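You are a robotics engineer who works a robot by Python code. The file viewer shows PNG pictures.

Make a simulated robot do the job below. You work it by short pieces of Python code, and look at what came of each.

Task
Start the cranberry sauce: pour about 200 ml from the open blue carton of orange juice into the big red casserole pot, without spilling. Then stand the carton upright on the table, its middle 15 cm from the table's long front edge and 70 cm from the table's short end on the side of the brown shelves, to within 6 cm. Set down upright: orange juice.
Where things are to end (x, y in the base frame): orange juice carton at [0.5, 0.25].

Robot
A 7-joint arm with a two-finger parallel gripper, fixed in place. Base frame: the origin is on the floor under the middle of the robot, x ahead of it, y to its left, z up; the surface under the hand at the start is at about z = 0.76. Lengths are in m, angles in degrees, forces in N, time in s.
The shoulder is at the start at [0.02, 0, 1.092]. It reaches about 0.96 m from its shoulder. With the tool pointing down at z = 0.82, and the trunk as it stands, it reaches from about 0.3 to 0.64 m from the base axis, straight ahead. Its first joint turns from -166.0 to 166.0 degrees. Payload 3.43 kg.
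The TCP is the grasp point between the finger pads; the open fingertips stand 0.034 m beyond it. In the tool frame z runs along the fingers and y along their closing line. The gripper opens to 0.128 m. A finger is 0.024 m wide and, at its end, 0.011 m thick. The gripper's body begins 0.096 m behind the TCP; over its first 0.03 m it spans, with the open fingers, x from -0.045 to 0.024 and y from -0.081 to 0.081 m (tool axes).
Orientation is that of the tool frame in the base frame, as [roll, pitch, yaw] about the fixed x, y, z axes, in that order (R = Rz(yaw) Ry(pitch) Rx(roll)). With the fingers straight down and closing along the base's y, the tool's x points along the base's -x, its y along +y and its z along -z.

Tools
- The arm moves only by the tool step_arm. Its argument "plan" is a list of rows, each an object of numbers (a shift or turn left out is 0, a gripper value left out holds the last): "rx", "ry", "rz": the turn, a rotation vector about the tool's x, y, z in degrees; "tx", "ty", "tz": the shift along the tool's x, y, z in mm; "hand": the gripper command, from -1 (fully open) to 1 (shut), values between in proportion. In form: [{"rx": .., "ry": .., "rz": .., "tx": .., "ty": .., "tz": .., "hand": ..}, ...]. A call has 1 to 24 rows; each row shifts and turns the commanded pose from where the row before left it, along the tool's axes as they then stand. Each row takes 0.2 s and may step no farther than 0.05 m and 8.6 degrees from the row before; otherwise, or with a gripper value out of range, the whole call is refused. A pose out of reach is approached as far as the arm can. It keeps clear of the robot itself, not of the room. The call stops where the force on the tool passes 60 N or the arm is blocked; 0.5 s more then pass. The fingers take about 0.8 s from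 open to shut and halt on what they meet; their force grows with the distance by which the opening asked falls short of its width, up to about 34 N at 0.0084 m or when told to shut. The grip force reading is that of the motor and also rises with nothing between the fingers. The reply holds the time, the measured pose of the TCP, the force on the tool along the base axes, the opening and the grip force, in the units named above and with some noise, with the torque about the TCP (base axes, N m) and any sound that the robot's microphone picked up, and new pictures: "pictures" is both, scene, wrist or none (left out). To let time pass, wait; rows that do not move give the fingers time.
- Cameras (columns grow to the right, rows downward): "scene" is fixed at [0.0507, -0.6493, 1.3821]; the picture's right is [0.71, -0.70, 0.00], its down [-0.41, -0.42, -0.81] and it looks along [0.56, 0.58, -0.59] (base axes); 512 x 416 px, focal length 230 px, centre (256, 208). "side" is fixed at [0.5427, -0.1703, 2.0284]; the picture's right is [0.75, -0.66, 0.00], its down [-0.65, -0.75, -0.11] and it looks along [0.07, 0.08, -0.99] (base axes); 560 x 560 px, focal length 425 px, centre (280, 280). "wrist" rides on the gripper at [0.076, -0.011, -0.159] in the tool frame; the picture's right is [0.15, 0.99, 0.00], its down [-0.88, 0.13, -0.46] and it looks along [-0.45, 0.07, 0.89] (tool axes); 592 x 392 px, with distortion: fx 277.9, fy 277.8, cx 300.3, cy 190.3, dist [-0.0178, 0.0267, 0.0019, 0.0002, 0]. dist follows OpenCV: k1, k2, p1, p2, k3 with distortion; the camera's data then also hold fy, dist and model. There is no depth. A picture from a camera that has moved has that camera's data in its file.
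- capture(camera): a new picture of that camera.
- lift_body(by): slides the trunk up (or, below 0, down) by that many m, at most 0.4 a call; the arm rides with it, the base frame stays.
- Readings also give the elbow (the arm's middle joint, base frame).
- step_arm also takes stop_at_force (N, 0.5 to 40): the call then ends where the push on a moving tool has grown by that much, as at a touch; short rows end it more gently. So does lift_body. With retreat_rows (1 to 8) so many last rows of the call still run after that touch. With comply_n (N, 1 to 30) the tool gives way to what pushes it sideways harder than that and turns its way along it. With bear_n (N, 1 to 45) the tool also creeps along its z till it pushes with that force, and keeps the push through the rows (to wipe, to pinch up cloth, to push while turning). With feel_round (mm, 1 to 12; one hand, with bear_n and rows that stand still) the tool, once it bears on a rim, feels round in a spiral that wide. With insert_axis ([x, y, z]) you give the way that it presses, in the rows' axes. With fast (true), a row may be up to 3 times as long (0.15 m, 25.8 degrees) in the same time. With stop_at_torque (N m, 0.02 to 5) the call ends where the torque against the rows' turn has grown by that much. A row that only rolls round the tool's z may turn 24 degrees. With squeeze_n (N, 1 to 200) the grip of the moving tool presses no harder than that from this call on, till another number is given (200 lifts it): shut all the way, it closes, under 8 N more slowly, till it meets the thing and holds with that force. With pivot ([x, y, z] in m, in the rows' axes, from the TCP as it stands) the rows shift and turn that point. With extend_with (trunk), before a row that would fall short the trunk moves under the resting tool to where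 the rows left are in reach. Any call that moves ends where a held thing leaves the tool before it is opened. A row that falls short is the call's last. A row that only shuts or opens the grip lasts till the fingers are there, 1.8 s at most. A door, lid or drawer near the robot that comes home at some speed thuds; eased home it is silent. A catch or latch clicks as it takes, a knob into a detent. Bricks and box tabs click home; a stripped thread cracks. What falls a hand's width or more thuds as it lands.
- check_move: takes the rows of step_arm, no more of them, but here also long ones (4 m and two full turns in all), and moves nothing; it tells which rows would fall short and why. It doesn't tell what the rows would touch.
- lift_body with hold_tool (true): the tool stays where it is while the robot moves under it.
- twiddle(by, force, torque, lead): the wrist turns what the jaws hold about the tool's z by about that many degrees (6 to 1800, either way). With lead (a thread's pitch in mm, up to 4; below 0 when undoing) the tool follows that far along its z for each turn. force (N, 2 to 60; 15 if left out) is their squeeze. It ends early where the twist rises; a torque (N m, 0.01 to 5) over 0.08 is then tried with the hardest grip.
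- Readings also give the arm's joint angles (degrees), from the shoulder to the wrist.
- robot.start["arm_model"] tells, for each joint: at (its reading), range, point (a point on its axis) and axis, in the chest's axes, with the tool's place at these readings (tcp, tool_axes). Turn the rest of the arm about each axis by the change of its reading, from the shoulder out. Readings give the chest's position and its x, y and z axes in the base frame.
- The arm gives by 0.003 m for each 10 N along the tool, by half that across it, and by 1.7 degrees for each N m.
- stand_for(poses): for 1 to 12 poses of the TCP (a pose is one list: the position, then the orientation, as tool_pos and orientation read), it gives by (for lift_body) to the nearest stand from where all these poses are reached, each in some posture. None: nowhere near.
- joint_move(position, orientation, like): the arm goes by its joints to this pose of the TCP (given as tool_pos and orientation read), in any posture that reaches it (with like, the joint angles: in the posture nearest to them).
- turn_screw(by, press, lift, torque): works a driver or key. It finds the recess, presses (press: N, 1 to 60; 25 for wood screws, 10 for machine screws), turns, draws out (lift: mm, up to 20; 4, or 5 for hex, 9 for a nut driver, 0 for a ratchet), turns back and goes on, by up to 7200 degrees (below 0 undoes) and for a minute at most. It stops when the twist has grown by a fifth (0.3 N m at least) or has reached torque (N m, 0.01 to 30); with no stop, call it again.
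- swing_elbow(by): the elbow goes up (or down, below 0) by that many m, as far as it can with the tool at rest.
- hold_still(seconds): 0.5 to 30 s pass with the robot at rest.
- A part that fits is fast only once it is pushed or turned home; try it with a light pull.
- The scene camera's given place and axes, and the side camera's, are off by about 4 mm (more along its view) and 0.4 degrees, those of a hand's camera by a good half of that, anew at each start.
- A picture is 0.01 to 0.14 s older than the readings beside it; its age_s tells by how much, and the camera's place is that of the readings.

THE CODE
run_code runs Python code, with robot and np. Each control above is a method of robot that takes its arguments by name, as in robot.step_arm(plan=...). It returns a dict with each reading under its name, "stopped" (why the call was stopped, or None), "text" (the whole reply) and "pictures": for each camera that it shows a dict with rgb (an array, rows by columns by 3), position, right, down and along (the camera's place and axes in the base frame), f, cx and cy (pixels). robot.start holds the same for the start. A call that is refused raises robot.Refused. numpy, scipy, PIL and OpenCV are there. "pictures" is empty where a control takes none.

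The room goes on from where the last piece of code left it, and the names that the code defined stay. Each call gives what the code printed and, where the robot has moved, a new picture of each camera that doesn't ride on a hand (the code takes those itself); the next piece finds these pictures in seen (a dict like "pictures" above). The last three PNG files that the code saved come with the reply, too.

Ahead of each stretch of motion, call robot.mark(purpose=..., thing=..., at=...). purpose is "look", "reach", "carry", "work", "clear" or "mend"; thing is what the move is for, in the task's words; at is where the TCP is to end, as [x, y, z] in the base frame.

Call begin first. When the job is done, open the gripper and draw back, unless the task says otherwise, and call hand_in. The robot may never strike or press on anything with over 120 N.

Request:
begin()

```text
The code runs in /workdir/runs/start0.
clock: 0.0
tool_pos: [0.5116, -0.1593, 1.1589]
orientation: [-180.0, 0.1, 180.0]
force: [-0.7, 0.7, 0.8]
wrist_torque: [0.04, 0.03, 0.01]
grip_width: 0.1277
grasp_force: 0.1
joint angles: [14.0, 21.6, -5.7, 75.1, 2.1, 83.4, -19.5]
elbow: [0.1815, -0.0422, 1.4175]
trunk travel left (down, up): [-0.156, 0.168]
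chest position: [0.0009, -0.001, 1.0921]
chest axes: [[1.0, 0.0, 0.0], [0.0, 1.0, 0.0], [0.0, 0.0, 1.0]]
at 0 s; pictures: scene, side
```

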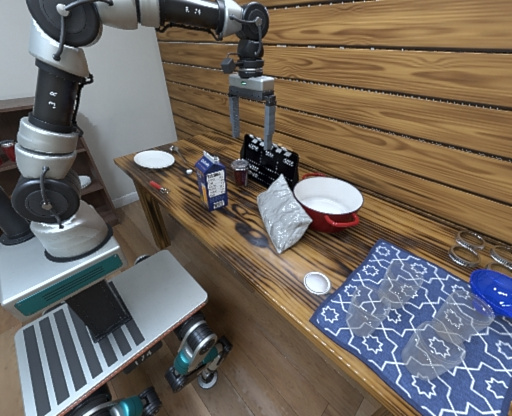

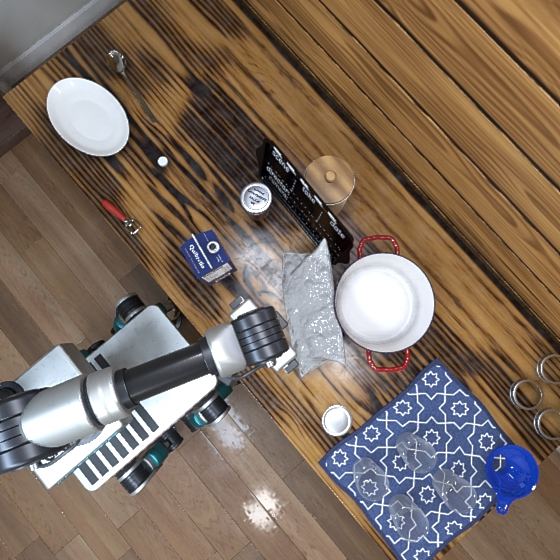

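```python
from PIL import Image
import cv2
print(robot.start.keys())
print(robot.start['arm_model'])
P={}
for c in ['scene','side','wrist']:
    r=robot.capture(camera=c)
    P[c]=r['pictures'][c]
    print(c,{k:v for k,v in P[c].items() if k!='rgb'})
def crop(p,box,s,name):
    im=Image.fromarray(p['rgb']).crop(box)
    im=im.resize((im.width*s,im.height*s),Image.BICUBIC); im.save(name)
crop(P['scene'],(170,120,380,270),5,'a.png')
crop(P['side'],(160,200,260,300),9,'b.png')
crop(P['wrist'],(0,0,592,392),2,'c.png')
```

```text
dict_keys(['stopped', 'text', 'clock', 'tool_pos', 'orientation', 'force', 'wrist_torque', 'grip_width', 'grasp_force', 'joint angles', 'elbow', 'trunk travel left (down, up)', 'chest position', 'chest axes', 'pictures', 'arm_model'])
{'at': [13.97, 21.57, -5.69, 75.14, 2.09, 83.39, -19.5], 'range': [[-164.0, 164.0], [-84.0, 118.0], [-147.0, 147.0], [2.0, 147.0], [-164.0, 164.0], [-115.0, 115.0], [-172.0, 172.0]], 'point': [[0.02, 0.0, -0.15], [0.02, 0.0, 0.0], [0.0585, -0.0096, 0.1004], [0.1799, -0.0435, 0.3216], [0.2891, -0.0807, 0.3445], [0.512, -0.1597, 0.3171], [0.512, -0.1597, 0.2471]], 'axis': [[0.0, 0.0, -1.0], [0.2414, 0.9704, 0.0], [0.3568, -0.0888, 0.93], [0.3296, 0.9434, -0.0364], [0.9364, -0.3316, -0.1151], [0.3338, 0.9426, -0.0001], [-0.0001, -0.0001, -1.0]], 'slides': [False, False, False, False, False, False, False], 'tcp': [0.512, -0.1597, 0.0661], 'tool_axes': [[-1.0, 0.0001, 0.0001], [0.0001, 1.0, -0.0001], [-0.0001, -0.0001, -1.0]]}
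scene {'position': array([ 0.0507, -0.6493,  1.3821]), 'right': array([ 0.7142, -0.6999,  0.    ]), 'down': array([-0.4142, -0.4227, -0.8061]), 'along': array([ 0.5642,  0.5757, -0.5918]), 'f': 229.8, 'cx': 256.0, 'cy': 208.0, 'age_s': 0.015}
side {'position': array([ 0.5427, -0.1703,  2.0284]), 'right': array([ 0.7549, -0.6558,  0.    ]), 'down': array([-0.6521, -0.7506, -0.1069]), 'along': array([ 0.0701,  0.0807, -0.9943]), 'f': 425.4, 'cx': 280.0, 'cy': 280.0, 'age_s': 0.018}
wrist {'position': array([ 0.4352, -0.1719,  1.3182]), 'right': array([-1.460e-01,  9.892e-01,  6.000e-04]), 'down': array([0.8805, 0.1297, 0.4559]), 'along': array([ 0.451 ,  0.0671, -0.89  ]), 'f': 277.9, 'cx': 300.3, 'cy': 190.3, 'fy': 277.8, 'dist': array([-0.0178,  0.0267,  0.0019,  0.0002,  0.    ]), 'model': 'radial', 'age_s': 0.043}
at 0 s; pictures: a.png, b.png, c.png
```

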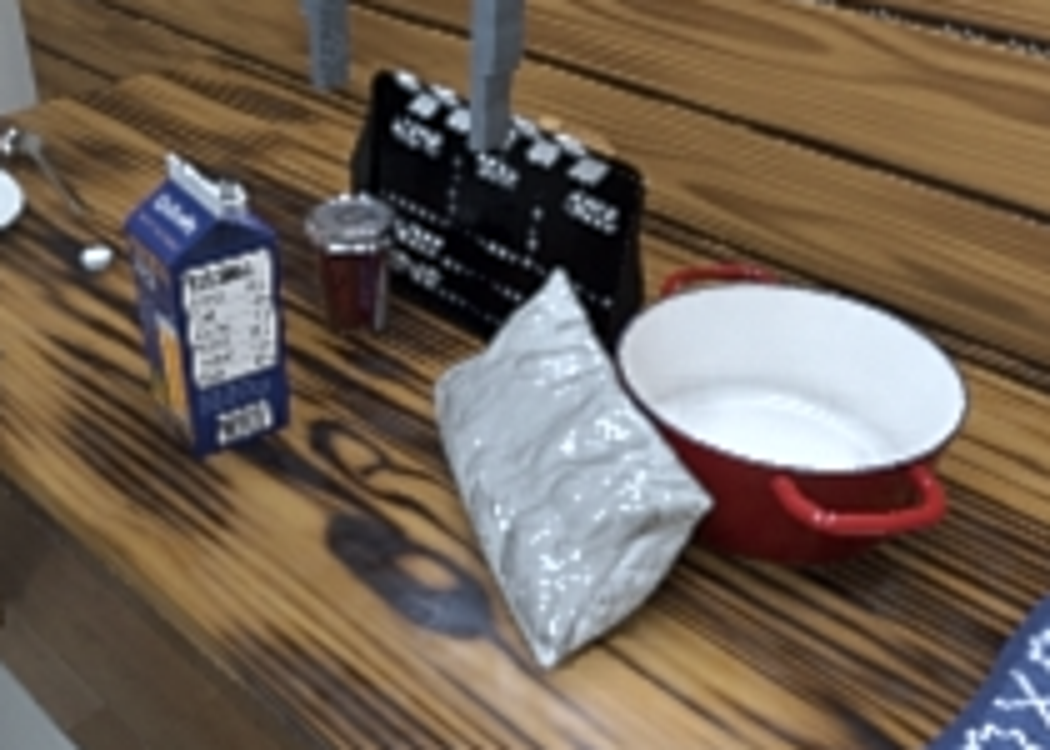

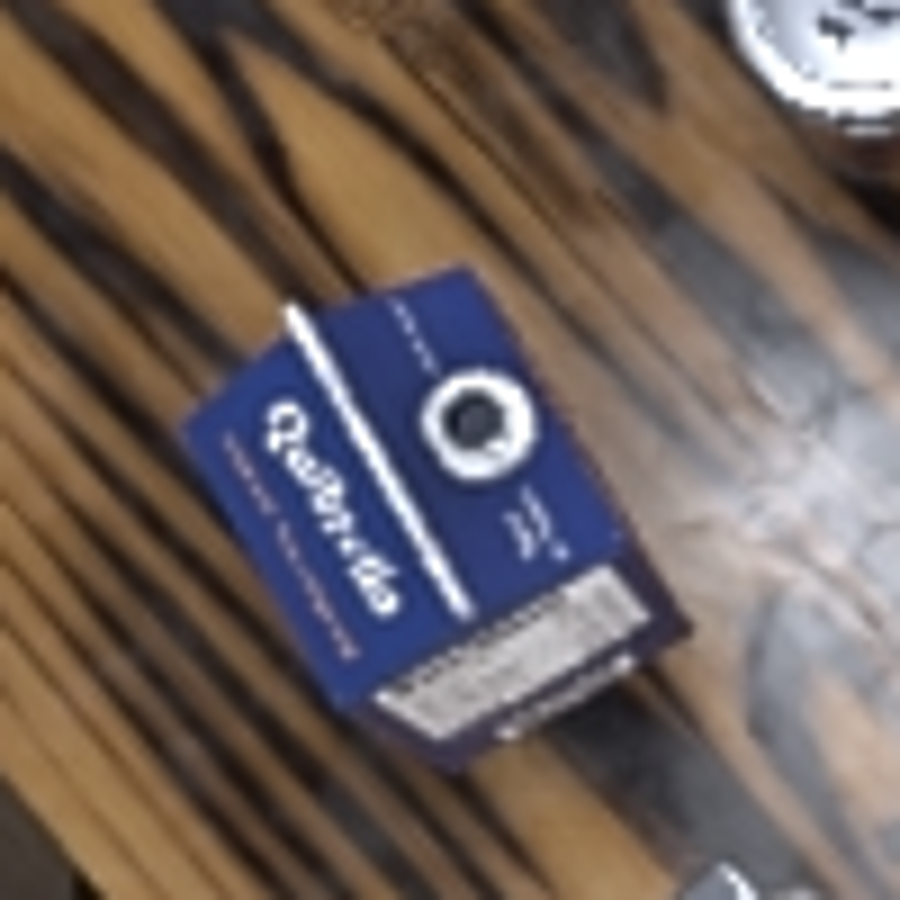

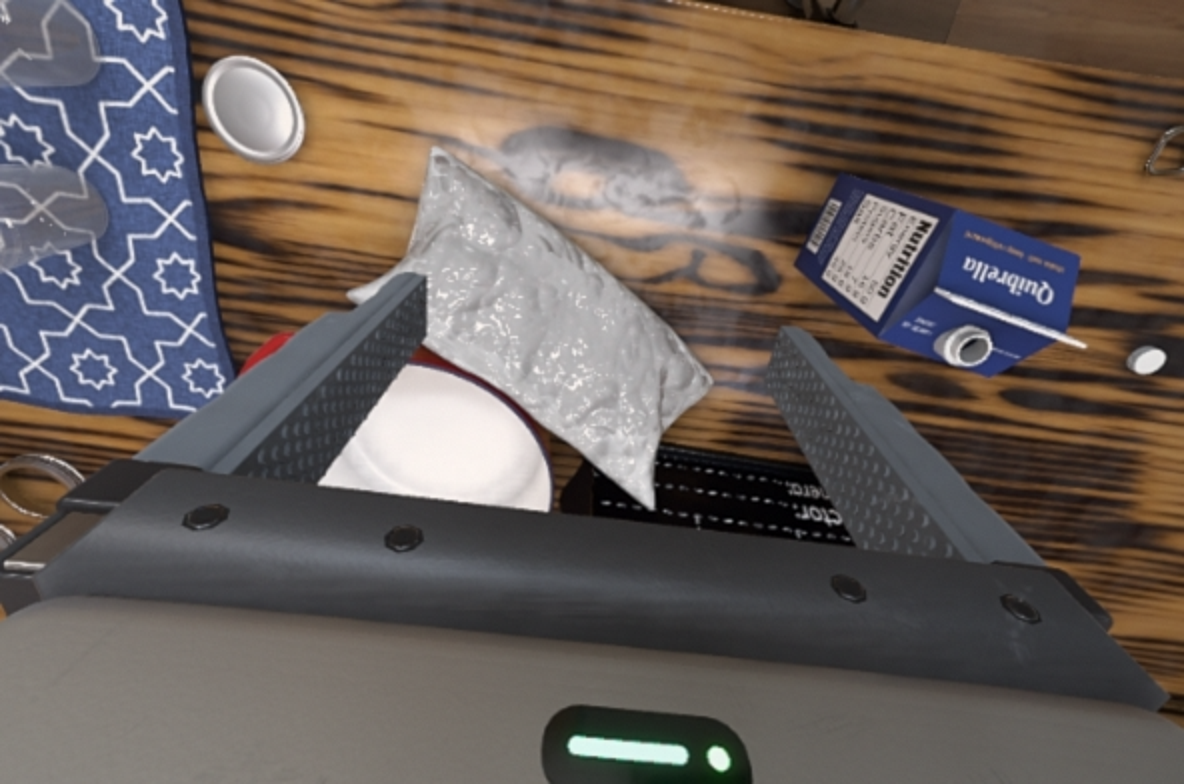

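```python
def avg(c,n=6):
    ps=[robot.capture(camera=c)['pictures'][c] for i in range(n)]
    p=dict(ps[-1]); p['rgb']=np.mean([q['rgb'].astype(float) for q in ps],0).round().astype(np.uint8); return p
for c in P: P[c]=avg(c,4)
def ray(p,u,v):
    if 'dist' in p:
        K=np.array([[p['f'],0,p['cx']],[0,p['fy'],p['cy']],[0,0,1]])
        x,y=cv2.undistortPoints(np.array([[[u,v]]],float),K,np.array(p['dist']))[0,0]
    else: x,y=(u-p['cx'])/p['f'],(v-p['cy'])/p['f']
    d=p['right']*x+p['down']*y+p['along']; return np.array(p['position']),d/np.linalg.norm(d)
def onz(p,u,v,z):
    o,d=ray(p,u,v); return o+d*(z-o[2])/d[2]
def tri(*obs):
    A=np.zeros((3,3));b=np.zeros(3);rs=[ray(*o) for o in obs]
    for o,d in rs:
        M=np.eye(3)-np.outer(d,d);A+=M;b+=M@o
    X=np.linalg.solve(A,b)
    return X,[round(float(np.linalg.norm(np.cross(X-o,d))),4) for o,d in rs]
def proj(p,X):
    d=np.array(X)-p['position'];x,y,z=d@p['right'],d@p['down'],d@p['along']
    if 'dist' in p:
        K=np.array([[p['f'],0,p['cx']],[0,p['fy'],p['cy']],[0,0,1]])
        return cv2.projectPoints(np.array([[x,y,z]],float),np.zeros(3),np.zeros(3),K,np.array(p['dist']))[0][0,0]
    return np.array([p['cx']+p['f']*x/z,p['cy']+p['f']*y/z])
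crop(P['scene'],(180,140,260,220),12,'a.png')
crop(P['wrist'],(385,75,555,200),7,'b.png')
crop(P['side'],(230,120,460,400),4,'c.png')
```

```text
at 0 s; pictures: a.png, b.png, c.png
```

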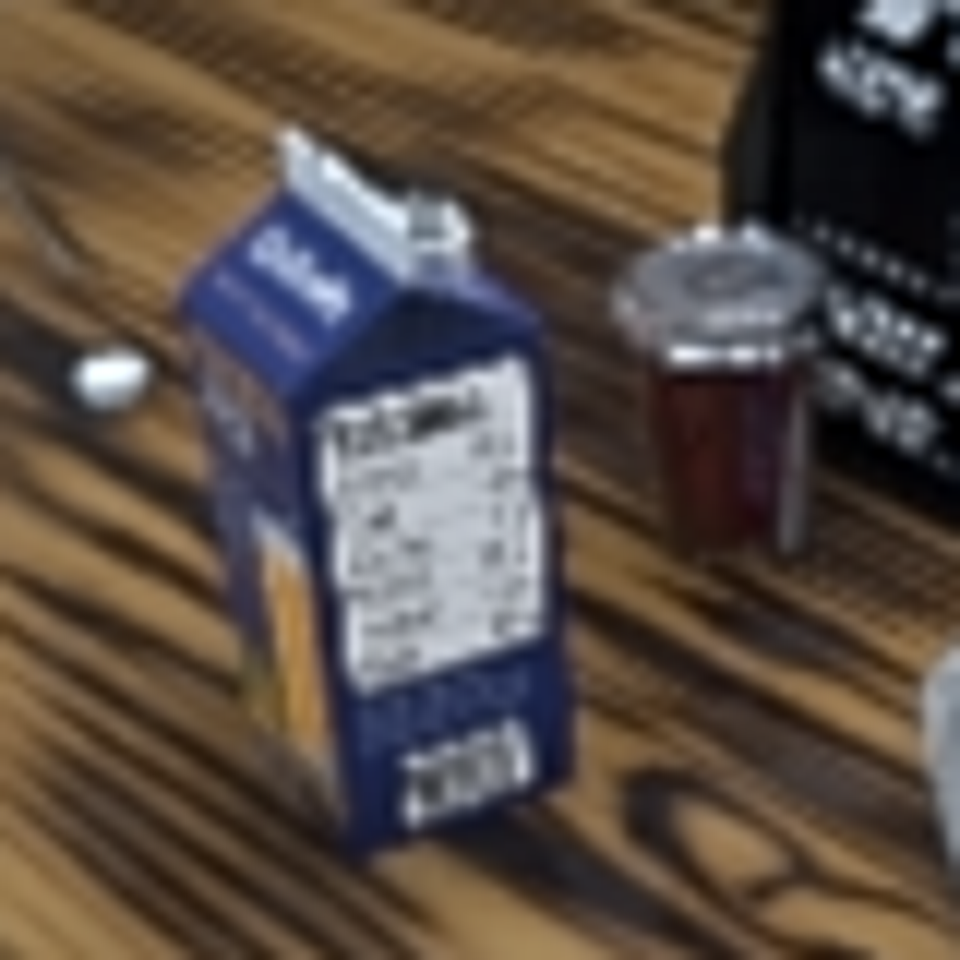

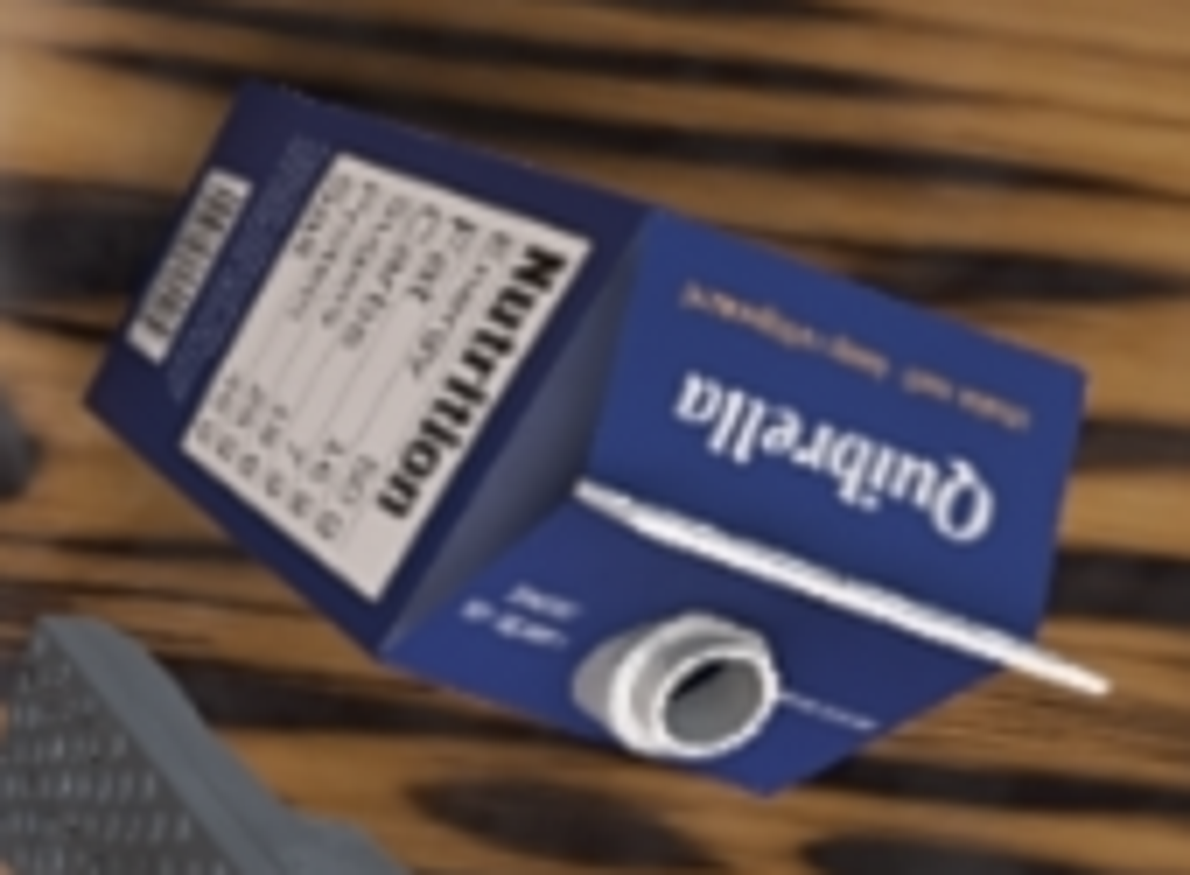

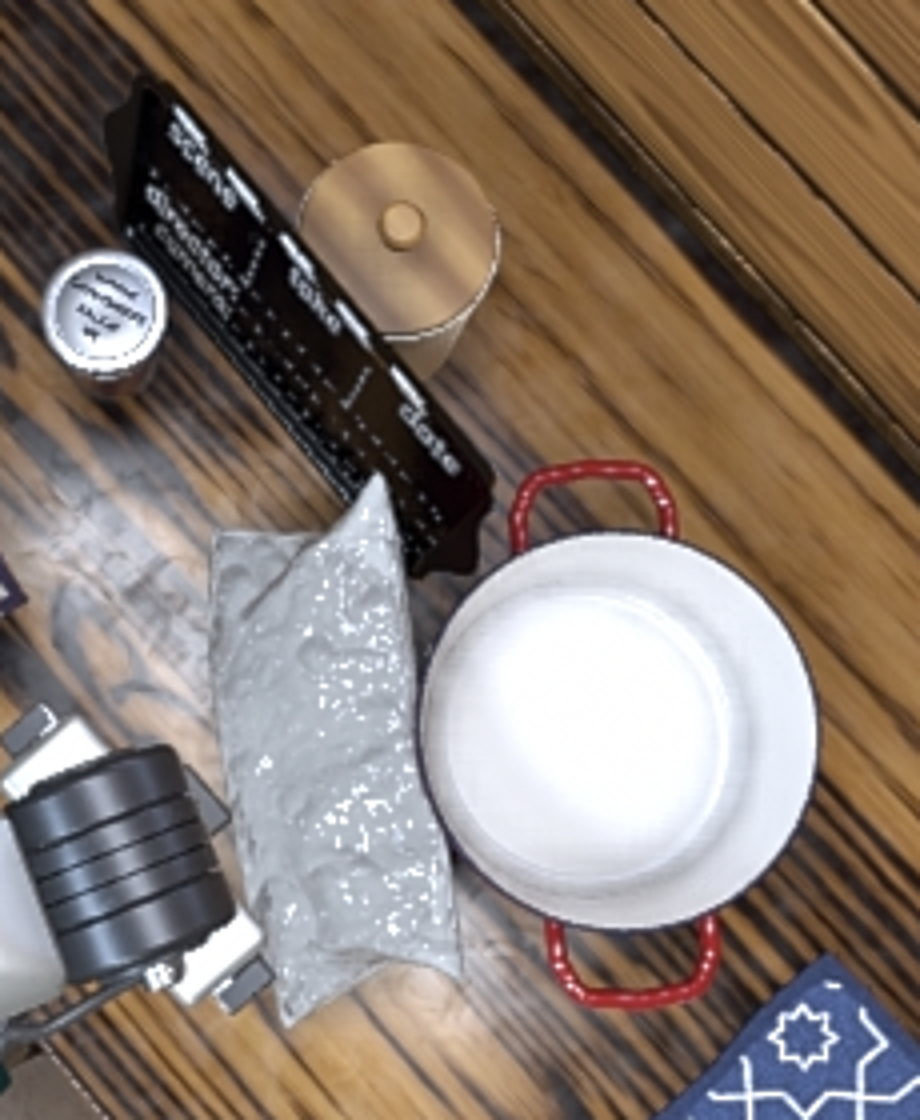

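```python
np.set_printoptions(precision=4,suppress=True)
# continuous pixel coords (edge-based)
S=lambda u,v:(P['scene'],180+u/12,140+v/12)
W=lambda u,v:(P['wrist'],385+u/7-.5,75+v/7-.5)
T=lambda u,v:(P['side'],160+u/9,200+v/9)
S2=lambda u,v:(P['scene'],170+u/5,120+v/5)
T2=lambda u,v:(P['side'],230+u/4,120+v/4)
W2=lambda u,v:(P['wrist'],u/2-.5,v/2-.5)
pts={
'bot near -y':(S(352,865),W(247,80),T(455,775)),
'bot far -y':(S(577,785),W(83,402),T(693,632)),
'sh near -y':(S(290,402),W(655,205),T(335,710)),
'sh far -y':(S(545,325),W(380,657),T(625,545)),
'sh near +y':(S(178,302),W(1087,368),T(182,430)),
'sh far +y':(W(765,797),T(468,263)),
'fin +y':(S(285,128),W(1110,688),T(288,306)),
'fin -y':(W(650,520),T(467,615)),
'spout':(S(432,215),W(715,698),T(474,422)),
'pouch tip':(S2(558,268),T2(379,472),W2(652,510)),
'pouch tip2':(S2(712,503),T2(461,978),W2(347,295)),
'pouch b':(S2(548,668),T2(286,1028),W2(435,147)),
'pouch b2':(T2(215,533),W2(712,380)),
'clap1':(S2(380,72),T2(143,72)),
'clap2':(S2(640,170),T2(492,475)),
'jar':(S2(350,218),T2(105,312)),
'cap':(S2(96,256),(P['side'],162.5,161.5),W2(1150,360)),
}
X={}
for k,o in pts.items():
    X[k],e=tri(*o); print(k,X[k],e)
rimT=[(420,730),(620,530),(820,730),(620,930),(478,590),(762,590),(478,872),(762,872)]
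rimS=[(618,352),(968,395),(760,283),(820,473),(680,294),(900,315),(700,445),(930,455)]
from scipy.optimize import least_squares
def res(q):
    return [np.linalg.norm(onz(*T2(*a),q[2])[:2]-q[:2])-q[3] for a in rimT]+[np.linalg.norm(onz(*S2(*a),q[2])[:2]-q[:2])-q[3] for a in rimS]
s=least_squares(res,[.8,-.3,.87,.13]);print(s.x,s.fun)
for a in [(5,95),(125,2),(150,265),(320,465),(385,550)]: print(onz(P['side'],*a,0.76))
for a in [(100,200),(138,232),(125,140),(162,161)]: print('obj',onz(P['side'],*a,0.77))
for a in [(230+455/4,120),(460,120+480/4)]: print('wall',onz(P['side'],*a,0.76))
```

```text
bot near -y [0.4623 0.0537 0.78  ] [0.0036, 0.0009, 0.0029]
bot far -y [0.5521 0.0381 0.7783] [0.0028, 0.0007, 0.0021]
sh near -y [0.4624 0.0545 0.9658] [0.0008, 0.0008, 0.0]
sh far -y [0.5524 0.037  0.9679] [0.0009, 0.0008, 0.0013]
sh near +y [0.4793 0.1452 0.9638] [0.0019, 0.0004, 0.0016]
sh far +y [0.5718 0.1287 0.9627] [0.0006, 0.0006]
fin +y [0.5249 0.1365 1.0142] [0.0026, 0.0027, 0.0018]
fin -y [0.5076 0.0412 1.0164] [0.0018, 0.0018]
spout [0.543  0.0843 0.9949] [0.0007, 0.0015, 0.0011]
pouch tip [ 0.7865 -0.069   0.8913] [0.0037, 0.004, 0.0022]
pouch tip2 [ 0.6052 -0.3562  0.8899] [0.0014, 0.0036, 0.0024]
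pouch b [ 0.4937 -0.3165  0.7836] [0.0017, 0.0048, 0.0037]
pouch b2 [ 0.6911 -0.0136  0.7761] [0.002, 0.002]
clap1 [0.825  0.2115 0.9944] [0.0011, 0.0011]
clap2 [ 0.8166 -0.1245  0.9946] [0.0036, 0.0036]
jar [0.7187 0.1377 0.8942] [0.0041, 0.0041]
cap [0.5962 0.4371 0.7851] [0.0036, 0.0023, 0.0028]
[ 0.7938 -0.3037  0.8909  0.135 ] [-0.0051 -0.0016  0.0024 -0.0008 -0.0065  0.0025 -0.0013  0.0005  0.0039
 -0.0069  0.0025  0.0028  0.002   0.0015  0.0058 -0.0016]
[0.363  0.9419 0.76  ]
[0.8462 0.9413 0.76  ]
[0.3665 0.2236 0.76  ]
[ 0.369  -0.5449  0.76  ]
[ 0.3547 -0.8361  0.76  ]
obj [0.3791 0.4747 0.77  ]
obj [0.4039 0.3221 0.77  ]
obj [0.5554 0.5732 0.77  ]
obj [0.599  0.4463 0.77  ]
wall [1.1124 0.1816 0.76  ]
wall [ 1.1237 -0.3329  0.76  ]
at 0 s; pictures: none, as the robot has not moved
```

```python
r=robot.capture(camera='side'); print(r['text'])
F0=[]
for i in range(4):
    r=robot.hold_still(seconds=0.5); F0.append(r['force']); print(r['clock'],r['force'],r['wrist_torque'])
print(r['text'])
```

```text
taken
0.5 [0.3, 0.9, 0.1] [0.02, -0.02, 0.02]
1.0 [0.3, -0.2, 0.0] [-0.01, 0.01, -0.02]
1.5 [0.1, 0.7, -0.8] [0.0, 0.0, 0.02]
2.0 [-0.5, -0.1, 0.2] [0.0, 0.02, -0.03]
clock: 2.0
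tool_pos: [0.5115, -0.1593, 1.1588]
orientation: [-180.0, 0.1, 180.0]
force: [-0.5, -0.1, 0.2]
mean force: [0.07, 0.02, 0.25]
wrist_torque: [0.0, 0.02, -0.03]
grip_width: 0.1277
grasp_force: 0.0
joint angles: [14.0, 21.6, -5.7, 75.1, 2.1, 83.4, -19.5]
elbow: [0.1815, -0.0422, 1.4175]
trunk travel left (down, up): [-0.156, 0.168]
chest position: [0.0009, -0.001, 1.0921]
chest axes: [[1.0, 0.0, 0.0], [0.0, 1.0, 0.0], [0.0, 0.0, 1.0]]
at 2 s; pictures: scene, side
```

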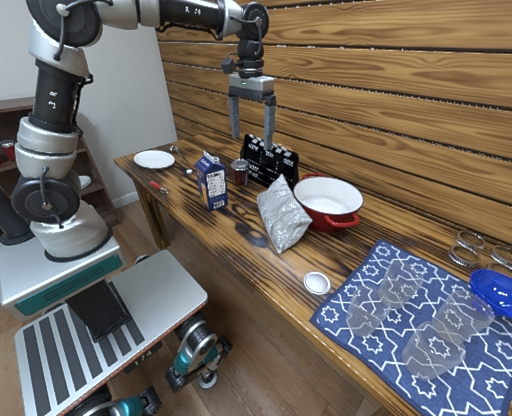

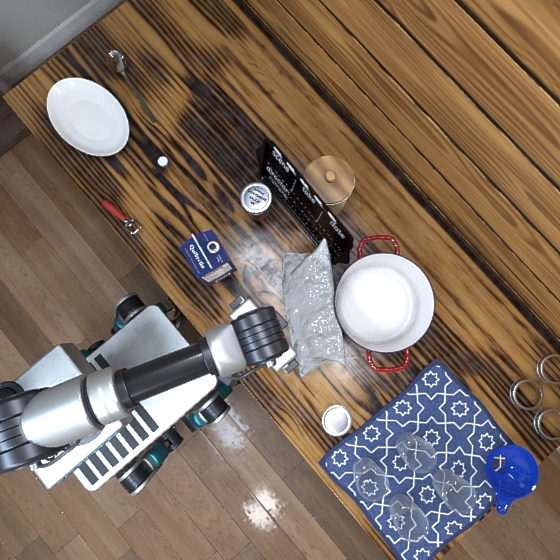

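```python
from scipy.spatial.transform import Rotation as Rot, Slerp
AM=robot.start['arm_model']
q0=np.array(AM['at']);QR=np.array(AM['range'])
def fk(q,chest=np.array([0.0009,-0.001,1.0921])):
    R=np.eye(3);t=np.zeros(3);js=[]
    for i in range(7):
        p=np.array(AM['point'][i]);a=np.array(AM['axis'][i]);a/=np.linalg.norm(a)
        js.append(R@p+t+chest)
        Ri=Rot.from_rotvec(a*np.radians(q[i]-q0[i])).as_matrix()
        t=t+R@(p-Ri@p);R=R@Ri
    return R@np.array(AM['tcp'])+t+chest,R@np.array(AM['tool_axes']).T,js
def ik(p,R,qs,chest=np.array([0.0009,-0.001,1.0921])):
    def f(q):
        a,b,_=fk(q,chest)
        return np.r_[(a-p)*1000,np.degrees(Rot.from_matrix(b@R.T).as_rotvec())*4,(q-qs)*0.05]
    s=least_squares(f,np.clip(qs,QR[:,0]+.1,QR[:,1]-.1),bounds=(QR[:,0],QR[:,1]))
    return s.x,np.linalg.norm(s.fun[:6])
Rz=lambda a:Rot.from_euler('z',a,degrees=True).as_matrix()
Ry=lambda a:Rot.from_euler('y',a,degrees=True).as_matrix()
Rx=lambda a:Rot.from_euler('x',a,degrees=True).as_matrix()
def pose(r): return np.array(r['tool_pos']),Rot.from_euler('xyz',r['orientation'],degrees=True).as_matrix()
def rows(p,R,path,hand=None):
    out=[]
    for (p2,R2) in path:
        t=R.T@(p2-p)*1000;w=np.degrees(Rot.from_matrix(R.T@R2).as_rotvec())
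        d=dict(tx=t[0],ty=t[1],tz=t[2],rx=w[0],ry=w[1],rz=w[2]);d={k:round(float(v),3) for k,v in d.items()}
        if hand is not None:d['hand']=hand
        out.append(d);p,R=p2,R2
    return out
# bundle fit of the carton with camera error priors
def cam(p,e):
    q=dict(p);Rm=Rot.from_rotvec(np.radians(e[3:])).as_matrix()
    q['position']=p['position']+e[:3]/1000
    for k in['right','down','along']:q[k]=Rm@p[k]
    return q
def cpts(c):
    x,y,yaw,w,d,z0,zs,zf,sx,sz=c
    L={'bot near -y':(-w/2,-d/2,z0),'bot far -y':(w/2,-d/2,z0),'sh near -y':(-w/2,-d/2,zs),'sh far -y':(w/2,-d/2,zs),'sh near +y':(-w/2,d/2,zs),'sh far +y':(w/2,d/2,zs),'fin +y':(0,d/2,zf),'fin -y':(0,-d/2,zf),'spout':(sx,0,sz)}
    return {k:Rz(yaw)@np.array(v)+[x,y,0] for k,v in L.items()}
names=['scene','side','wrist'];others=['pouch tip','pouch tip2','pouch b','pouch b2','clap1','clap2','jar','cap']
def bres(v):
    C={id(P[n]):cam(P[n],v[10+6*i:16+6*i]) for i,n in enumerate(names)}
    Q=cpts(v[:10]);Q.update({k:v[28+3*i:31+3*i] for i,k in enumerate(others)})
    o=[]
    for k,obs in pts.items():
        for p,u,w in obs:o+=list((proj(C[id(p)],Q[k])-[u,w])/(1.0 if k in others else .5))
    o+=list(v[10:28]/np.array([4,4,4,.3,.3,.3,3,3,6,.3,.3,.3,2,2,2,.2,.2,.2]))
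    return o
s=least_squares(bres,np.r_[.516,.091,-10.5,.093,.093,.77,.965,1.015,.027,.995,np.zeros(18),np.concatenate([X[k] for k in others])],x_scale='jac')
print(s.x[:10],s.x[10:28],s.cost)
CAR=s.x[:10];CE=s.x[10:28]
PC={n:cam(P[n],CE[6*i:6*i+6]) for i,n in enumerate(names)}
def res(q):
    return [np.linalg.norm(onz(PC['side'],*T2(*a)[1:],q[2])[:2]-q[:2])-q[3] for a in rimT]+[np.linalg.norm(onz(PC['scene'],*S2(*a)[1:],q[2])[:2]-q[:2])-q[3] for a in rimS]
s2=least_squares(res,[.8,-.3,.87,.13]);print('pot',s2.x,s2.fun)
```

```text
[  0.5174   0.0951 -10.6611   0.093    0.093    0.7696   0.9593   1.0064
   0.0274   0.9868] [-1.499  -0.9287 -1.328  -0.2517 -0.0007 -0.0232  0.1439  1.7876 -3.1233
  0.1188 -0.0059  0.0401  0.3108 -0.5624  0.6791  0.0172  0.0741 -0.0068] 16.092310035655455
pot [ 0.7963 -0.3021  0.8842  0.1356] [-0.0026 -0.0011 -0.0005 -0.0018 -0.0043  0.0009 -0.0002 -0.0022  0.0015
 -0.0035  0.0021  0.0027 -0.      0.0043  0.0045  0.0001]
at 2 s; pictures: none, as the robot has not moved
```

```python
C0=np.array([0.5174,0.0945,0.765]);YAW0=-10.7   # carton frame: origin bottom centre, x toward spout
POT=np.array([0.796,-0.302,0.884])
def grip(pitch,h=0.10,dy=0.0):
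    Rg=Rx(-pitch)@np.array([[0,0,1],[1,0,0],[0,1,0]]).T
    return np.array([0,dy,h]),Rg
LIP=np.array([0.038,0,0.221])
def pourpose(lip,head,tilt,g):
    Rc=Rz(head)@Ry(tilt);return lip+Rc@(g[0]-LIP),Rc@g[1]
def interp(a,b,n):
    sl=Slerp([0,1],Rot.from_matrix([a[1],b[1]]))
    return [(a[0]+(b[0]-a[0])*s,sl(s).as_matrix()) for s in np.linspace(0,1,n+1)[1:]]
cur=pose(r)
for pitch in [5,15,25]:
  g=grip(pitch)
  G=(C0+Rz(YAW0)@g[0],Rz(YAW0)@g[1]);PRE=(G[0]-G[1][:,2]*0.11,G[1])
  for head in [-55,-75]:
    keys=[PRE,G,(G[0]+[0,0,.17],G[1])]+[pourpose(np.array([.78,-.27,z]),head,t,g) for t,z in[(25,1.12),(60,1.02),(90,.96),(105,.95)]]
    q=q0.copy();a=cur;print(pitch,head)
    for k in keys:
        for pp in interp(a,k,8): q,e=ik(*pp,q)
        js=fk(q)[2];a=k;print('  ',k[0].round(3),q.round(0),round(e,1),'elb',js[3].round(2),'wr',js[5].round(2))
```

```text
5 -55
   [ 0.497 -0.013  0.875] [33. 65.  2. 94. 68. 91. 20.] 0.0 elb [ 0.31 -0.18  1.21] wr [ 0.45 -0.26  0.9 ]
   [0.517 0.094 0.865] [25. 65.  8. 99. 76. 82. 17.] 0.0 elb [ 0.33 -0.14  1.21] wr [ 0.47 -0.15  0.89]
   [0.517 0.094 1.035] [ 26.  42.  10. 108.  77.  85.  31.] 0.0 elb [ 0.26 -0.11  1.34] wr [ 0.47 -0.15  1.06]
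   [ 0.731 -0.2    1.026] [37. 59.  4. 71. 96. 71. 74.] 0.0 elb [ 0.29 -0.19  1.24] wr [ 0.53 -0.35  1.05]
   [ 0.709 -0.169  0.992] [ 37.  61.   6.  77.  97.  73. 101.] 0.0 elb [ 0.29 -0.2   1.24] wr [ 0.52 -0.33  1.  ]
   [ 0.711 -0.171  0.998] [ 39.  62.   8.  76.  97.  75. 131.] 0.0 elb [ 0.29 -0.21  1.23] wr [ 0.52 -0.33  1.  ]
   [ 0.719 -0.182  1.018] [ 39.  62.   9.  73.  96.  75. 149.] 0.0 elb [ 0.28 -0.21  1.23] wr [ 0.53 -0.34  1.01]
5 -75
   [ 0.497 -0.013  0.875] [33. 65.  2. 94. 68. 91. 20.] 0.0 elb [ 0.31 -0.18  1.21] wr [ 0.45 -0.26  0.9 ]
   [0.517 0.094 0.865] [25. 65.  8. 99. 76. 82. 17.] 0.0 elb [ 0.33 -0.14  1.21] wr [ 0.47 -0.15  0.89]
   [0.517 0.094 1.035] [ 26.  42.  10. 108.  77.  85.  31.] 0.0 elb [ 0.26 -0.11  1.34] wr [ 0.47 -0.15  1.06]
   [ 0.758 -0.187  1.026] [ 33.  52.   8.  87. 121.  54.  55.] 0.0 elb [ 0.28 -0.16  1.29] wr [ 0.52 -0.26  1.05]
   [ 0.748 -0.15   0.992] [ 37.  56.  16.  91. 122.  56.  80.] 0.0 elb [ 0.28 -0.18  1.26] wr [ 0.51 -0.23  1.  ]
   [ 0.749 -0.153  0.998] [ 41.  58.  22.  90. 120.  55. 108.] 0.0 elb [ 0.27 -0.2   1.25] wr [ 0.51 -0.24  1.  ]
   [ 0.752 -0.167  1.018] [ 44.  58.  25.  88. 117.  54. 124.] 0.0 elb [ 0.26 -0.21  1.26] wr [ 0.52 -0.25  1.01]
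15 -55
   [ 0.498 -0.01   0.893] [29. 56. -0. 99. 67. 84. 23.] 0.0 elb [ 0.3  -0.16  1.26] wr [ 0.45 -0.25  0.96]
   [0.517 0.094 0.865] [ 22.  59.   5. 103.  76.  74.  20.] 0.0 elb [ 0.33 -0.12  1.25] wr [ 0.47 -0.14  0.93]
   [0.517 0.094 1.035] [ 22.  36.   5. 108.  74.  79.  37.] 0.0 elb [ 0.25 -0.09  1.36] wr [ 0.47 -0.14  1.1 ]
   [ 0.731 -0.2    1.026] [33. 59. -2. 65. 88. 72. 85.] 0.0 elb [ 0.29 -0.18  1.25] wr [ 0.55 -0.36  1.09]
   [ 0.709 -0.169  0.992] [ 35.  63.   1.  66.  89.  79. 112.] 0.0 elb [ 0.3  -0.19  1.22] wr [ 0.54 -0.35  1.02]
   [ 0.711 -0.171  0.998] [ 36.  68.   4.  61.  91.  84. 140.] 0.0 elb [ 0.3  -0.21  1.19] wr [ 0.55 -0.36  1.  ]
   [ 0.719 -0.182  1.018] [ 37.  70.   5.  57.  92.  85. 157.] 0.0 elb [ 0.3  -0.21  1.18] wr [ 0.56 -0.37  1.  ]
15 -75
   [ 0.498 -0.01   0.893] [29. 56. -0. 99. 67. 84. 23.] 0.0 elb [ 0.3  -0.16  1.26] wr [ 0.45 -0.25  0.96]
   [0.517 0.094 0.865] [ 22.  59.   5. 103.  76.  74.  20.] 0.0 elb [ 0.33 -0.12  1.25] wr [ 0.47 -0.14  0.93]
   [0.517 0.094 1.035] [ 22.  36.   5. 108.  74.  79.  37.] 0.0 elb [ 0.25 -0.09  1.36] wr [ 0.47 -0.14  1.1 ]
   [ 0.758 -0.187  1.026] [ 29.  50.   2.  83. 108.  51.  71.] 0.0 elb [ 0.28 -0.15  1.3 ] wr [ 0.53 -0.28  1.09]
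   [ 0.748 -0.15   0.992] [ 33.  56.   8.  84. 108.  58.  97.] 0.0 elb [ 0.29 -0.17  1.26] wr [ 0.53 -0.27  1.02]
   [ 0.749 -0.153  0.998] [ 37.  60.  13.  80. 108.  64. 123.] 0.0 elb [ 0.29 -0.19  1.24] wr [ 0.53 -0.28  1.  ]
   [ 0.752 -0.167  1.018] [ 39.  61.  15.  78. 108.  65. 137.] 0.0 elb [ 0.29 -0.2   1.23] wr [ 0.53 -0.29  1.  ]
25 -55
   [ 0.499 -0.003  0.911] [ 25.  48.  -3. 103.  65.  77.  28.] 0.0 elb [ 0.28 -0.13  1.31] wr [ 0.46 -0.23  1.02]
   [0.517 0.094 0.865] [ 18.  53.   3. 105.  74.  67.  24.] 0.0 elb [ 0.31 -0.09  1.28] wr [ 0.48 -0.13  0.97]
   [0.517 0.094 1.035] [ 17.  31.   2. 108.  69.  74.  43.] 0.0 elb [ 0.23 -0.06  1.38] wr [ 0.48 -0.13  1.14]
   [ 0.731 -0.2    1.026] [30. 60. -7. 56. 79. 75. 95.] 0.0 elb [ 0.3  -0.17  1.24] wr [ 0.57 -0.37  1.12]
   [ 0.709 -0.169  0.992] [ 33.  68.  -3.  52.  81.  86. 122.] 0.0 elb [ 0.31 -0.19  1.19] wr [ 0.58 -0.37  1.05]
   [ 0.711 -0.171  0.998] [ 35.  78.   2.  41.  86.  93. 151.] 0.0 elb [ 0.32 -0.21  1.13] wr [ 0.59 -0.39  1.  ]
   [ 0.719 -0.182  1.018] [ 36.  82.   5.  33.  89.  95. 169.] 0.0 elb [ 0.31 -0.21  1.11] wr [ 0.59 -0.4   0.99]
25 -75
   [ 0.499 -0.003  0.911] [ 25.  48.  -3. 103.  65.  77.  28.] 0.0 elb [ 0.28 -0.13  1.31] wr [ 0.46 -0.23  1.02]
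   [0.517 0.094 0.865] [ 18.  53.   3. 105.  74.  67.  24.] 0.0 elb [ 0.31 -0.09  1.28] wr [ 0.48 -0.13  0.97]
   [0.517 0.094 1.035] [ 17.  31.   2. 108.  69.  74.  43.] 0.0 elb [ 0.23 -0.06  1.38] wr [ 0.48 -0.13  1.14]
   [ 0.758 -0.187  1.026] [25. 50. -6. 76. 93. 52. 89.] 0.0 elb [ 0.29 -0.13  1.3 ] wr [ 0.55 -0.29  1.12]
   [ 0.748 -0.15   0.992] [ 30.  58.   1.  74.  96.  64. 111.] 0.0 elb [ 0.3  -0.16  1.25] wr [ 0.55 -0.3   1.05]
   [ 0.749 -0.153  0.998] [ 34.  65.   6.  68.  99.  73. 134.] 0.0 elb [ 0.31 -0.19  1.21] wr [ 0.56 -0.31  1.  ]
   [ 0.752 -0.167  1.018] [ 36.  67.   9.  66. 101.  75. 147.] 0.0 elb [ 0.3 -0.2  1.2] wr [ 0.56 -0.32  0.99]
at 2 s; pictures: none, as the robot has not moved
```

```python
g=grip(12,0.10,0.0)
G=(C0+Rz(YAW0)@g[0],Rz(YAW0)@g[1]);PRE=(G[0]-G[1][:,2]*0.125+[0,0,.015],G[1])
ease=lambda s:(lambda u:u*u*(3-2*u))(np.clip(s,0,1))
def bez(ps,s):
    ps=[np.array(p,float) for p in ps]
    while len(ps)>1: ps=[a+(b-a)*s for a,b in zip(ps,ps[1:])]
    return ps[0]
sl=Slerp([0,1],Rot.from_matrix([cur[1],PRE[1]]))
n=22
path=[(bez([cur[0],[.49,-.13,1.05],PRE[0]-G[1][:,2]*.05+[0,0,.025],PRE[0]],ease(i/n)),sl(ease(i/n)).as_matrix()) for i in range(1,n+1)]
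from scipy.spatial import cKDTree
def box(lo,hi,st=0.012):
    return np.stack(np.meshgrid(*[np.linspace(a,b,max(2,int((b-a)/st)+1)) for a,b in zip(lo,hi)]),-1).reshape(-1,3)
HAND=np.vstack([box([-.014,.064,-.096],[.014,.081,.034]),box([-.014,-.081,-.096],[.014,-.064,.034]),box([-.05,-.09,-.17],[.035,.09,-.096]),box([-.055,-.055,-.31],[.055,.055,-.17]),box([.03,-.04,-.2],[.11,.03,-.14])])
CART=box([-.0465,-.0465,0],[.0465,.0465,.195]);CART=np.vstack([CART,box([-.002,-.0465,.2],[.002,.0465,.242]),box([.015,-.012,.2],[.04,.012,.222])])
rng=np.random.default_rng(0)
pv=np.array([X['pouch tip'],X['pouch tip2'],X['pouch b'],X['pouch b2'],[.56,-.2,.84],[.65,-.07,.84],[.53,-.3,.84],[.69,-.21,.9],[.62,-.17,.89]])
POUCH=rng.dirichlet(np.ones(len(pv))*.2,4000)@pv
CLAP=box([.79,-.135,.76],[.85,.23,.997])
JAR=box([.675,.095,.76],[.76,.18,.895])
th=np.linspace(0,2*np.pi,120);RIM=POT+np.c_[.137*np.cos(th),.137*np.sin(th),0*th]
OBS={k:cKDTree(v) for k,v in dict(pouch=POUCH,clap=CLAP,jar=JAR,rim=RIM,carton=CART@Rz(YAW0).T+C0).items()}
def clear(Pts,ks): return {k:round(float(OBS[k].query(Pts)[0].min()),3) for k in ks}
for p,R in path[8::2]+[path[-1],G]:
    H=HAND@R.T+p;print(p.round(3),clear(H,['pouch','carton']),H[:,2].min().round(3))
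pl=rows(*cur,path,hand=-1)
print(max(np.linalg.norm([d['rx'],d['ry'],d['rz']]) for d in pl))
print(robot.check_move(plan=pl)['text'])
```

```text
[ 0.495 -0.118  1.043] {'pouch': 0.18, 'carton': 0.09} 0.984
[ 0.492 -0.1    1.005] {'pouch': 0.174, 'carton': 0.075} 0.945
[ 0.49 -0.08  0.97] {'pouch': 0.126, 'carton': 0.06} 0.916
[ 0.491 -0.061  0.943] {'pouch': 0.081, 'carton': 0.05} 0.897
[ 0.492 -0.045  0.924] {'pouch': 0.052, 'carton': 0.047} 0.888
[ 0.493 -0.033  0.912] {'pouch': 0.042, 'carton': 0.045} 0.883
[ 0.495 -0.027  0.907] {'pouch': 0.038, 'carton': 0.043} 0.878
[ 0.495 -0.026  0.906] {'pouch': 0.038, 'carton': 0.043} 0.877
[0.517 0.094 0.865] {'pouch': 0.051, 'carton': 0.018} 0.836
8.199646028945397
every row is in reach
at 2 s; pictures: scene, side
```

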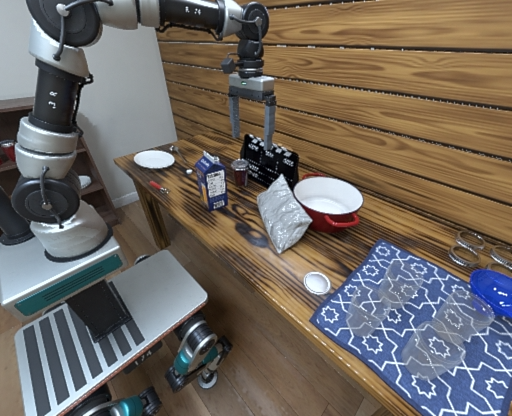

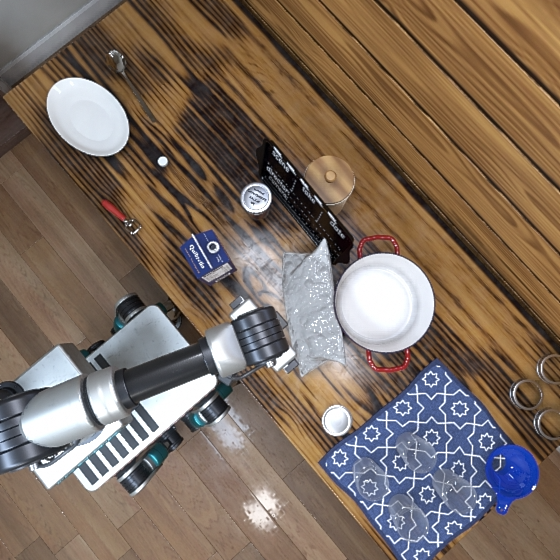

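```python
robot.mark(purpose='reach',thing='blue carton of orange juice',at=G[0].round(3).tolist())
r=robot.step_arm(plan=pl,pictures='wrist');print(r['text'])
CMD=path[-1]
W1=r['pictures']['wrist'];crop(W1,(0,0,592,392),2,'a.png')
print(CMD[0],Rot.from_matrix(CMD[1]).as_euler('xyz',degrees=True))
for k,v in cpts(CAR).items():print(k,(proj(W1,v)+.5)*2)
```

```text
clock: 6.8
tool_pos: [0.4944, -0.0273, 0.9049]
orientation: [-179.1, -77.8, 78.3]
force: [0.5, 0.9, -0.4]
wrist_torque: [0.0, -0.06, -0.01]
grip_width: 0.1277
grasp_force: 0.1
joint angles: [32.0, 57.0, 0.0, 97.3, 65.7, 88.0, 24.0]
elbow: [0.2941, -0.1715, 1.2573]
joints allow a turn about the tool's z of: [150.0, -270.0]
trunk travel left (down, up): [-0.156, 0.168]
chest position: [0.0009, -0.001, 1.0921]
chest axes: [[1.0, 0.0, 0.0], [0.0, 1.0, 0.0], [0.0, 0.0, 1.0]]
[ 0.4947 -0.0256  0.906 ] [-180.   -78.    79.3]
bot near -y [494.2247 458.418 ]
bot far -y [653.8505 476.9778]
sh near -y [503.3618 101.5902]
sh far -y [754.1105 140.9595]
sh near +y [535.0305  56.849 ]
sh far +y [719.9017  86.938 ]
fin +y [646.4489 -47.1238]
fin -y [656.3626 -38.4276]
spout [707.9007  29.2521]
at 7 s; pictures: scene, side, a.png
```

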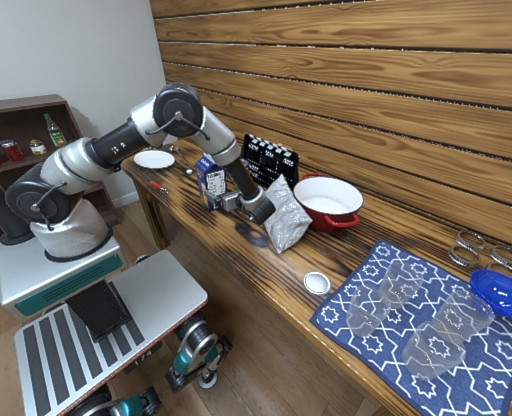

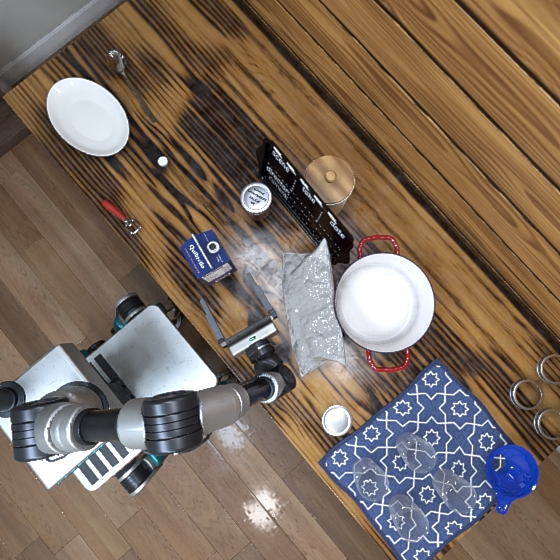

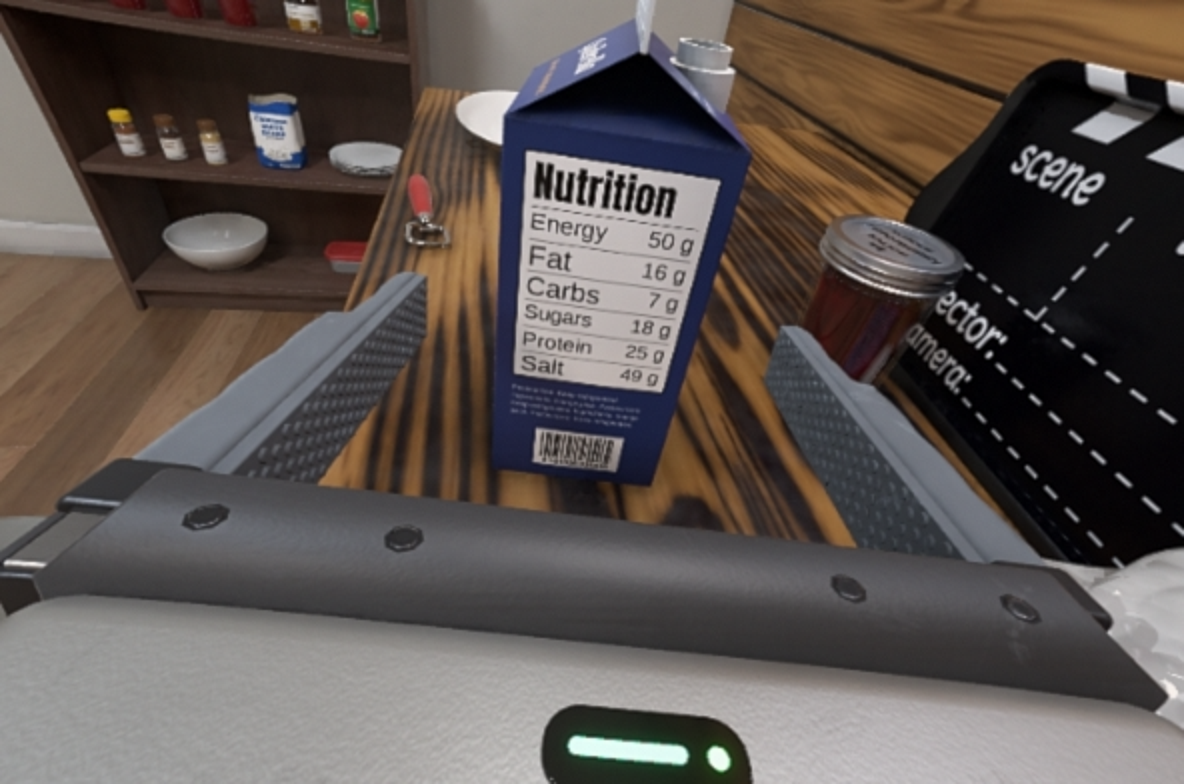

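```python
W1=robot.capture(camera='wrist')['pictures']['wrist'] if False else W1
obs1={'bot near -y':(493,467),'bot far -y':(652,486),'sh near -y':(504,113),'sh far -y':(752,152),'sh near +y':(535,68),'spout':(705,45)}
def bres2(v):
    o=bres(v);Q=cpts(v[:10]);c=cam(W1,v[-6:])
    for k,(u,w) in obs1.items():o+=list((proj(c,Q[k])-[u/2-.5,w/2-.5])/.5)
    return o+list(v[-6:]/np.array([2,2,2,.2,.2,.2]))
s3=least_squares(bres2,np.r_[s.x,np.zeros(6)],x_scale='jac');print(s3.x[:10],s3.cost,s3.x[10:28],s3.x[-6:])
print(s3.x[28:-6].reshape(-1,3))
CE=s3.x[10:28];PC={n:cam(P[n],CE[6*i:6*i+6]) for i,n in enumerate(names)}
s2=least_squares(res,[.8,-.3,.87,.13]);print('pot',s2.x)
crop(W1,(240,0,400,100),7,'a.png')
```

```text
[  0.5178   0.0955 -10.666    0.0933   0.093    0.7651   0.9571   1.0042
   0.0273   0.9836] 19.835873363546966 [-2.0974 -1.9087 -1.3313 -0.3334  0.0547 -0.0269  0.2007  1.8562 -2.4146
  0.0981 -0.021   0.0193  0.4278 -0.5819 -0.1722 -0.0507  0.0972 -0.026 ] [ 0.0072  0.2339  0.7733  0.2683 -0.1413  0.0247]
[[ 0.7918 -0.0678  0.8808]
 [ 0.6067 -0.3573  0.8829]
 [ 0.495  -0.3171  0.7736]
 [ 0.6934 -0.0106  0.7677]
 [ 0.8291  0.2177  0.9834]
 [ 0.8209 -0.1227  0.9853]
 [ 0.7231  0.1422  0.8822]
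 [ 0.5991  0.4471  0.7709]]
pot [ 0.7974 -0.3029  0.8816  0.1359]
at 7 s; pictures: a.png
```

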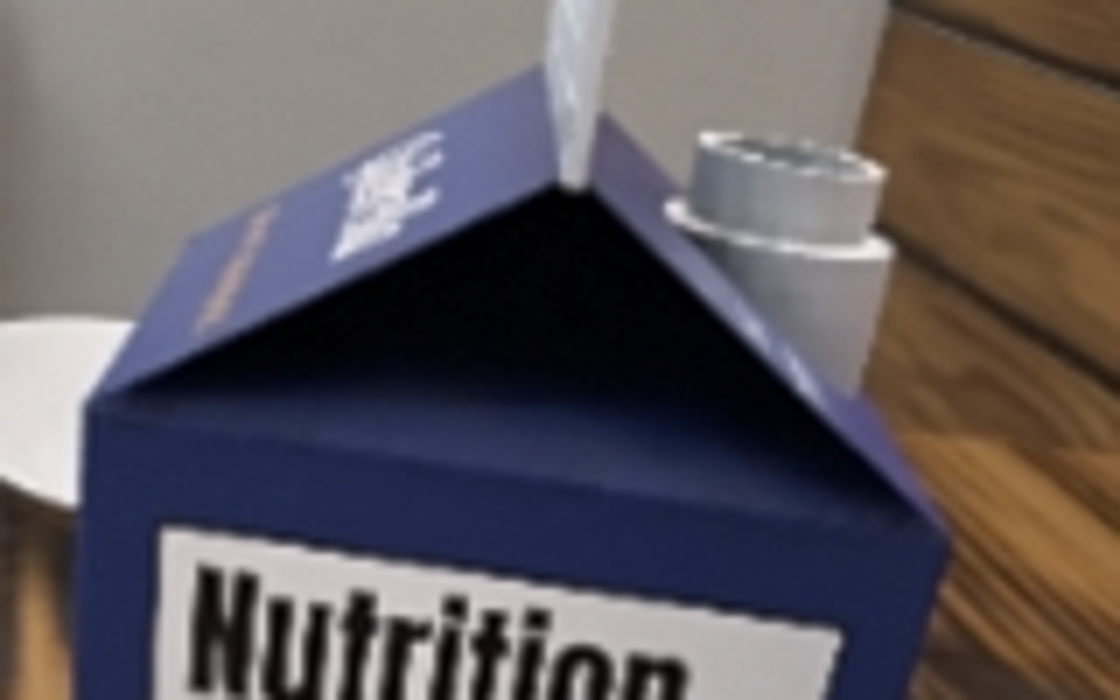

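```python
C0=np.array([0.5178,0.0955,0.763]);POT=np.array([0.797,-0.303,0.882]);LIP=np.array([0.038,0,0.2206])
g=grip(12,0.098,0.006)
G=(C0+Rz(YAW0)@g[0],Rz(YAW0)@g[1])
n=9
path=[(bez([CMD[0],G[0]-G[1][:,2]*.06,G[0]],ease(i/n)),G[1]) for i in range(1,n+1)]
pl=rows(*CMD,path,hand=-1)
robot.mark(purpose='reach',thing='blue carton of orange juice',at=G[0].round(3).tolist())
r=robot.step_arm(plan=pl+[{'hand':1},{},{}],pictures='wrist');print(r['text'],G[0])
CMD=path[-1];rG=r
WG=r['pictures']['wrist'];crop(WG,(0,0,592,392),2,'a.png')
```

```text
clock: 10.0
tool_pos: [0.5179, 0.1016, 0.862]
orientation: [-179.1, -77.9, 78.3]
force: [0.0, 0.4, -0.4]
mean force: [-0.38, 0.21, -0.03]
wrist_torque: [-0.01, -0.01, 0.01]
grip_width: 0.0945
grasp_force: 33.9
joint angles: [22.2, 61.5, 6.2, 100.8, 76.2, 76.1, 19.2]
elbow: [0.3299, -0.122, 1.2335]
joints allow a turn about the tool's z of: [150.0, -270.0]
trunk travel left (down, up): [-0.156, 0.168]
chest position: [0.0009, -0.001, 1.0926]
chest axes: [[1.0, 0.0, 0.0], [0.0, 1.0, 0.0], [0.0, 0.0, 1.0]] [0.5189 0.1014 0.861 ]
at 10 s; pictures: scene, side, a.png
```

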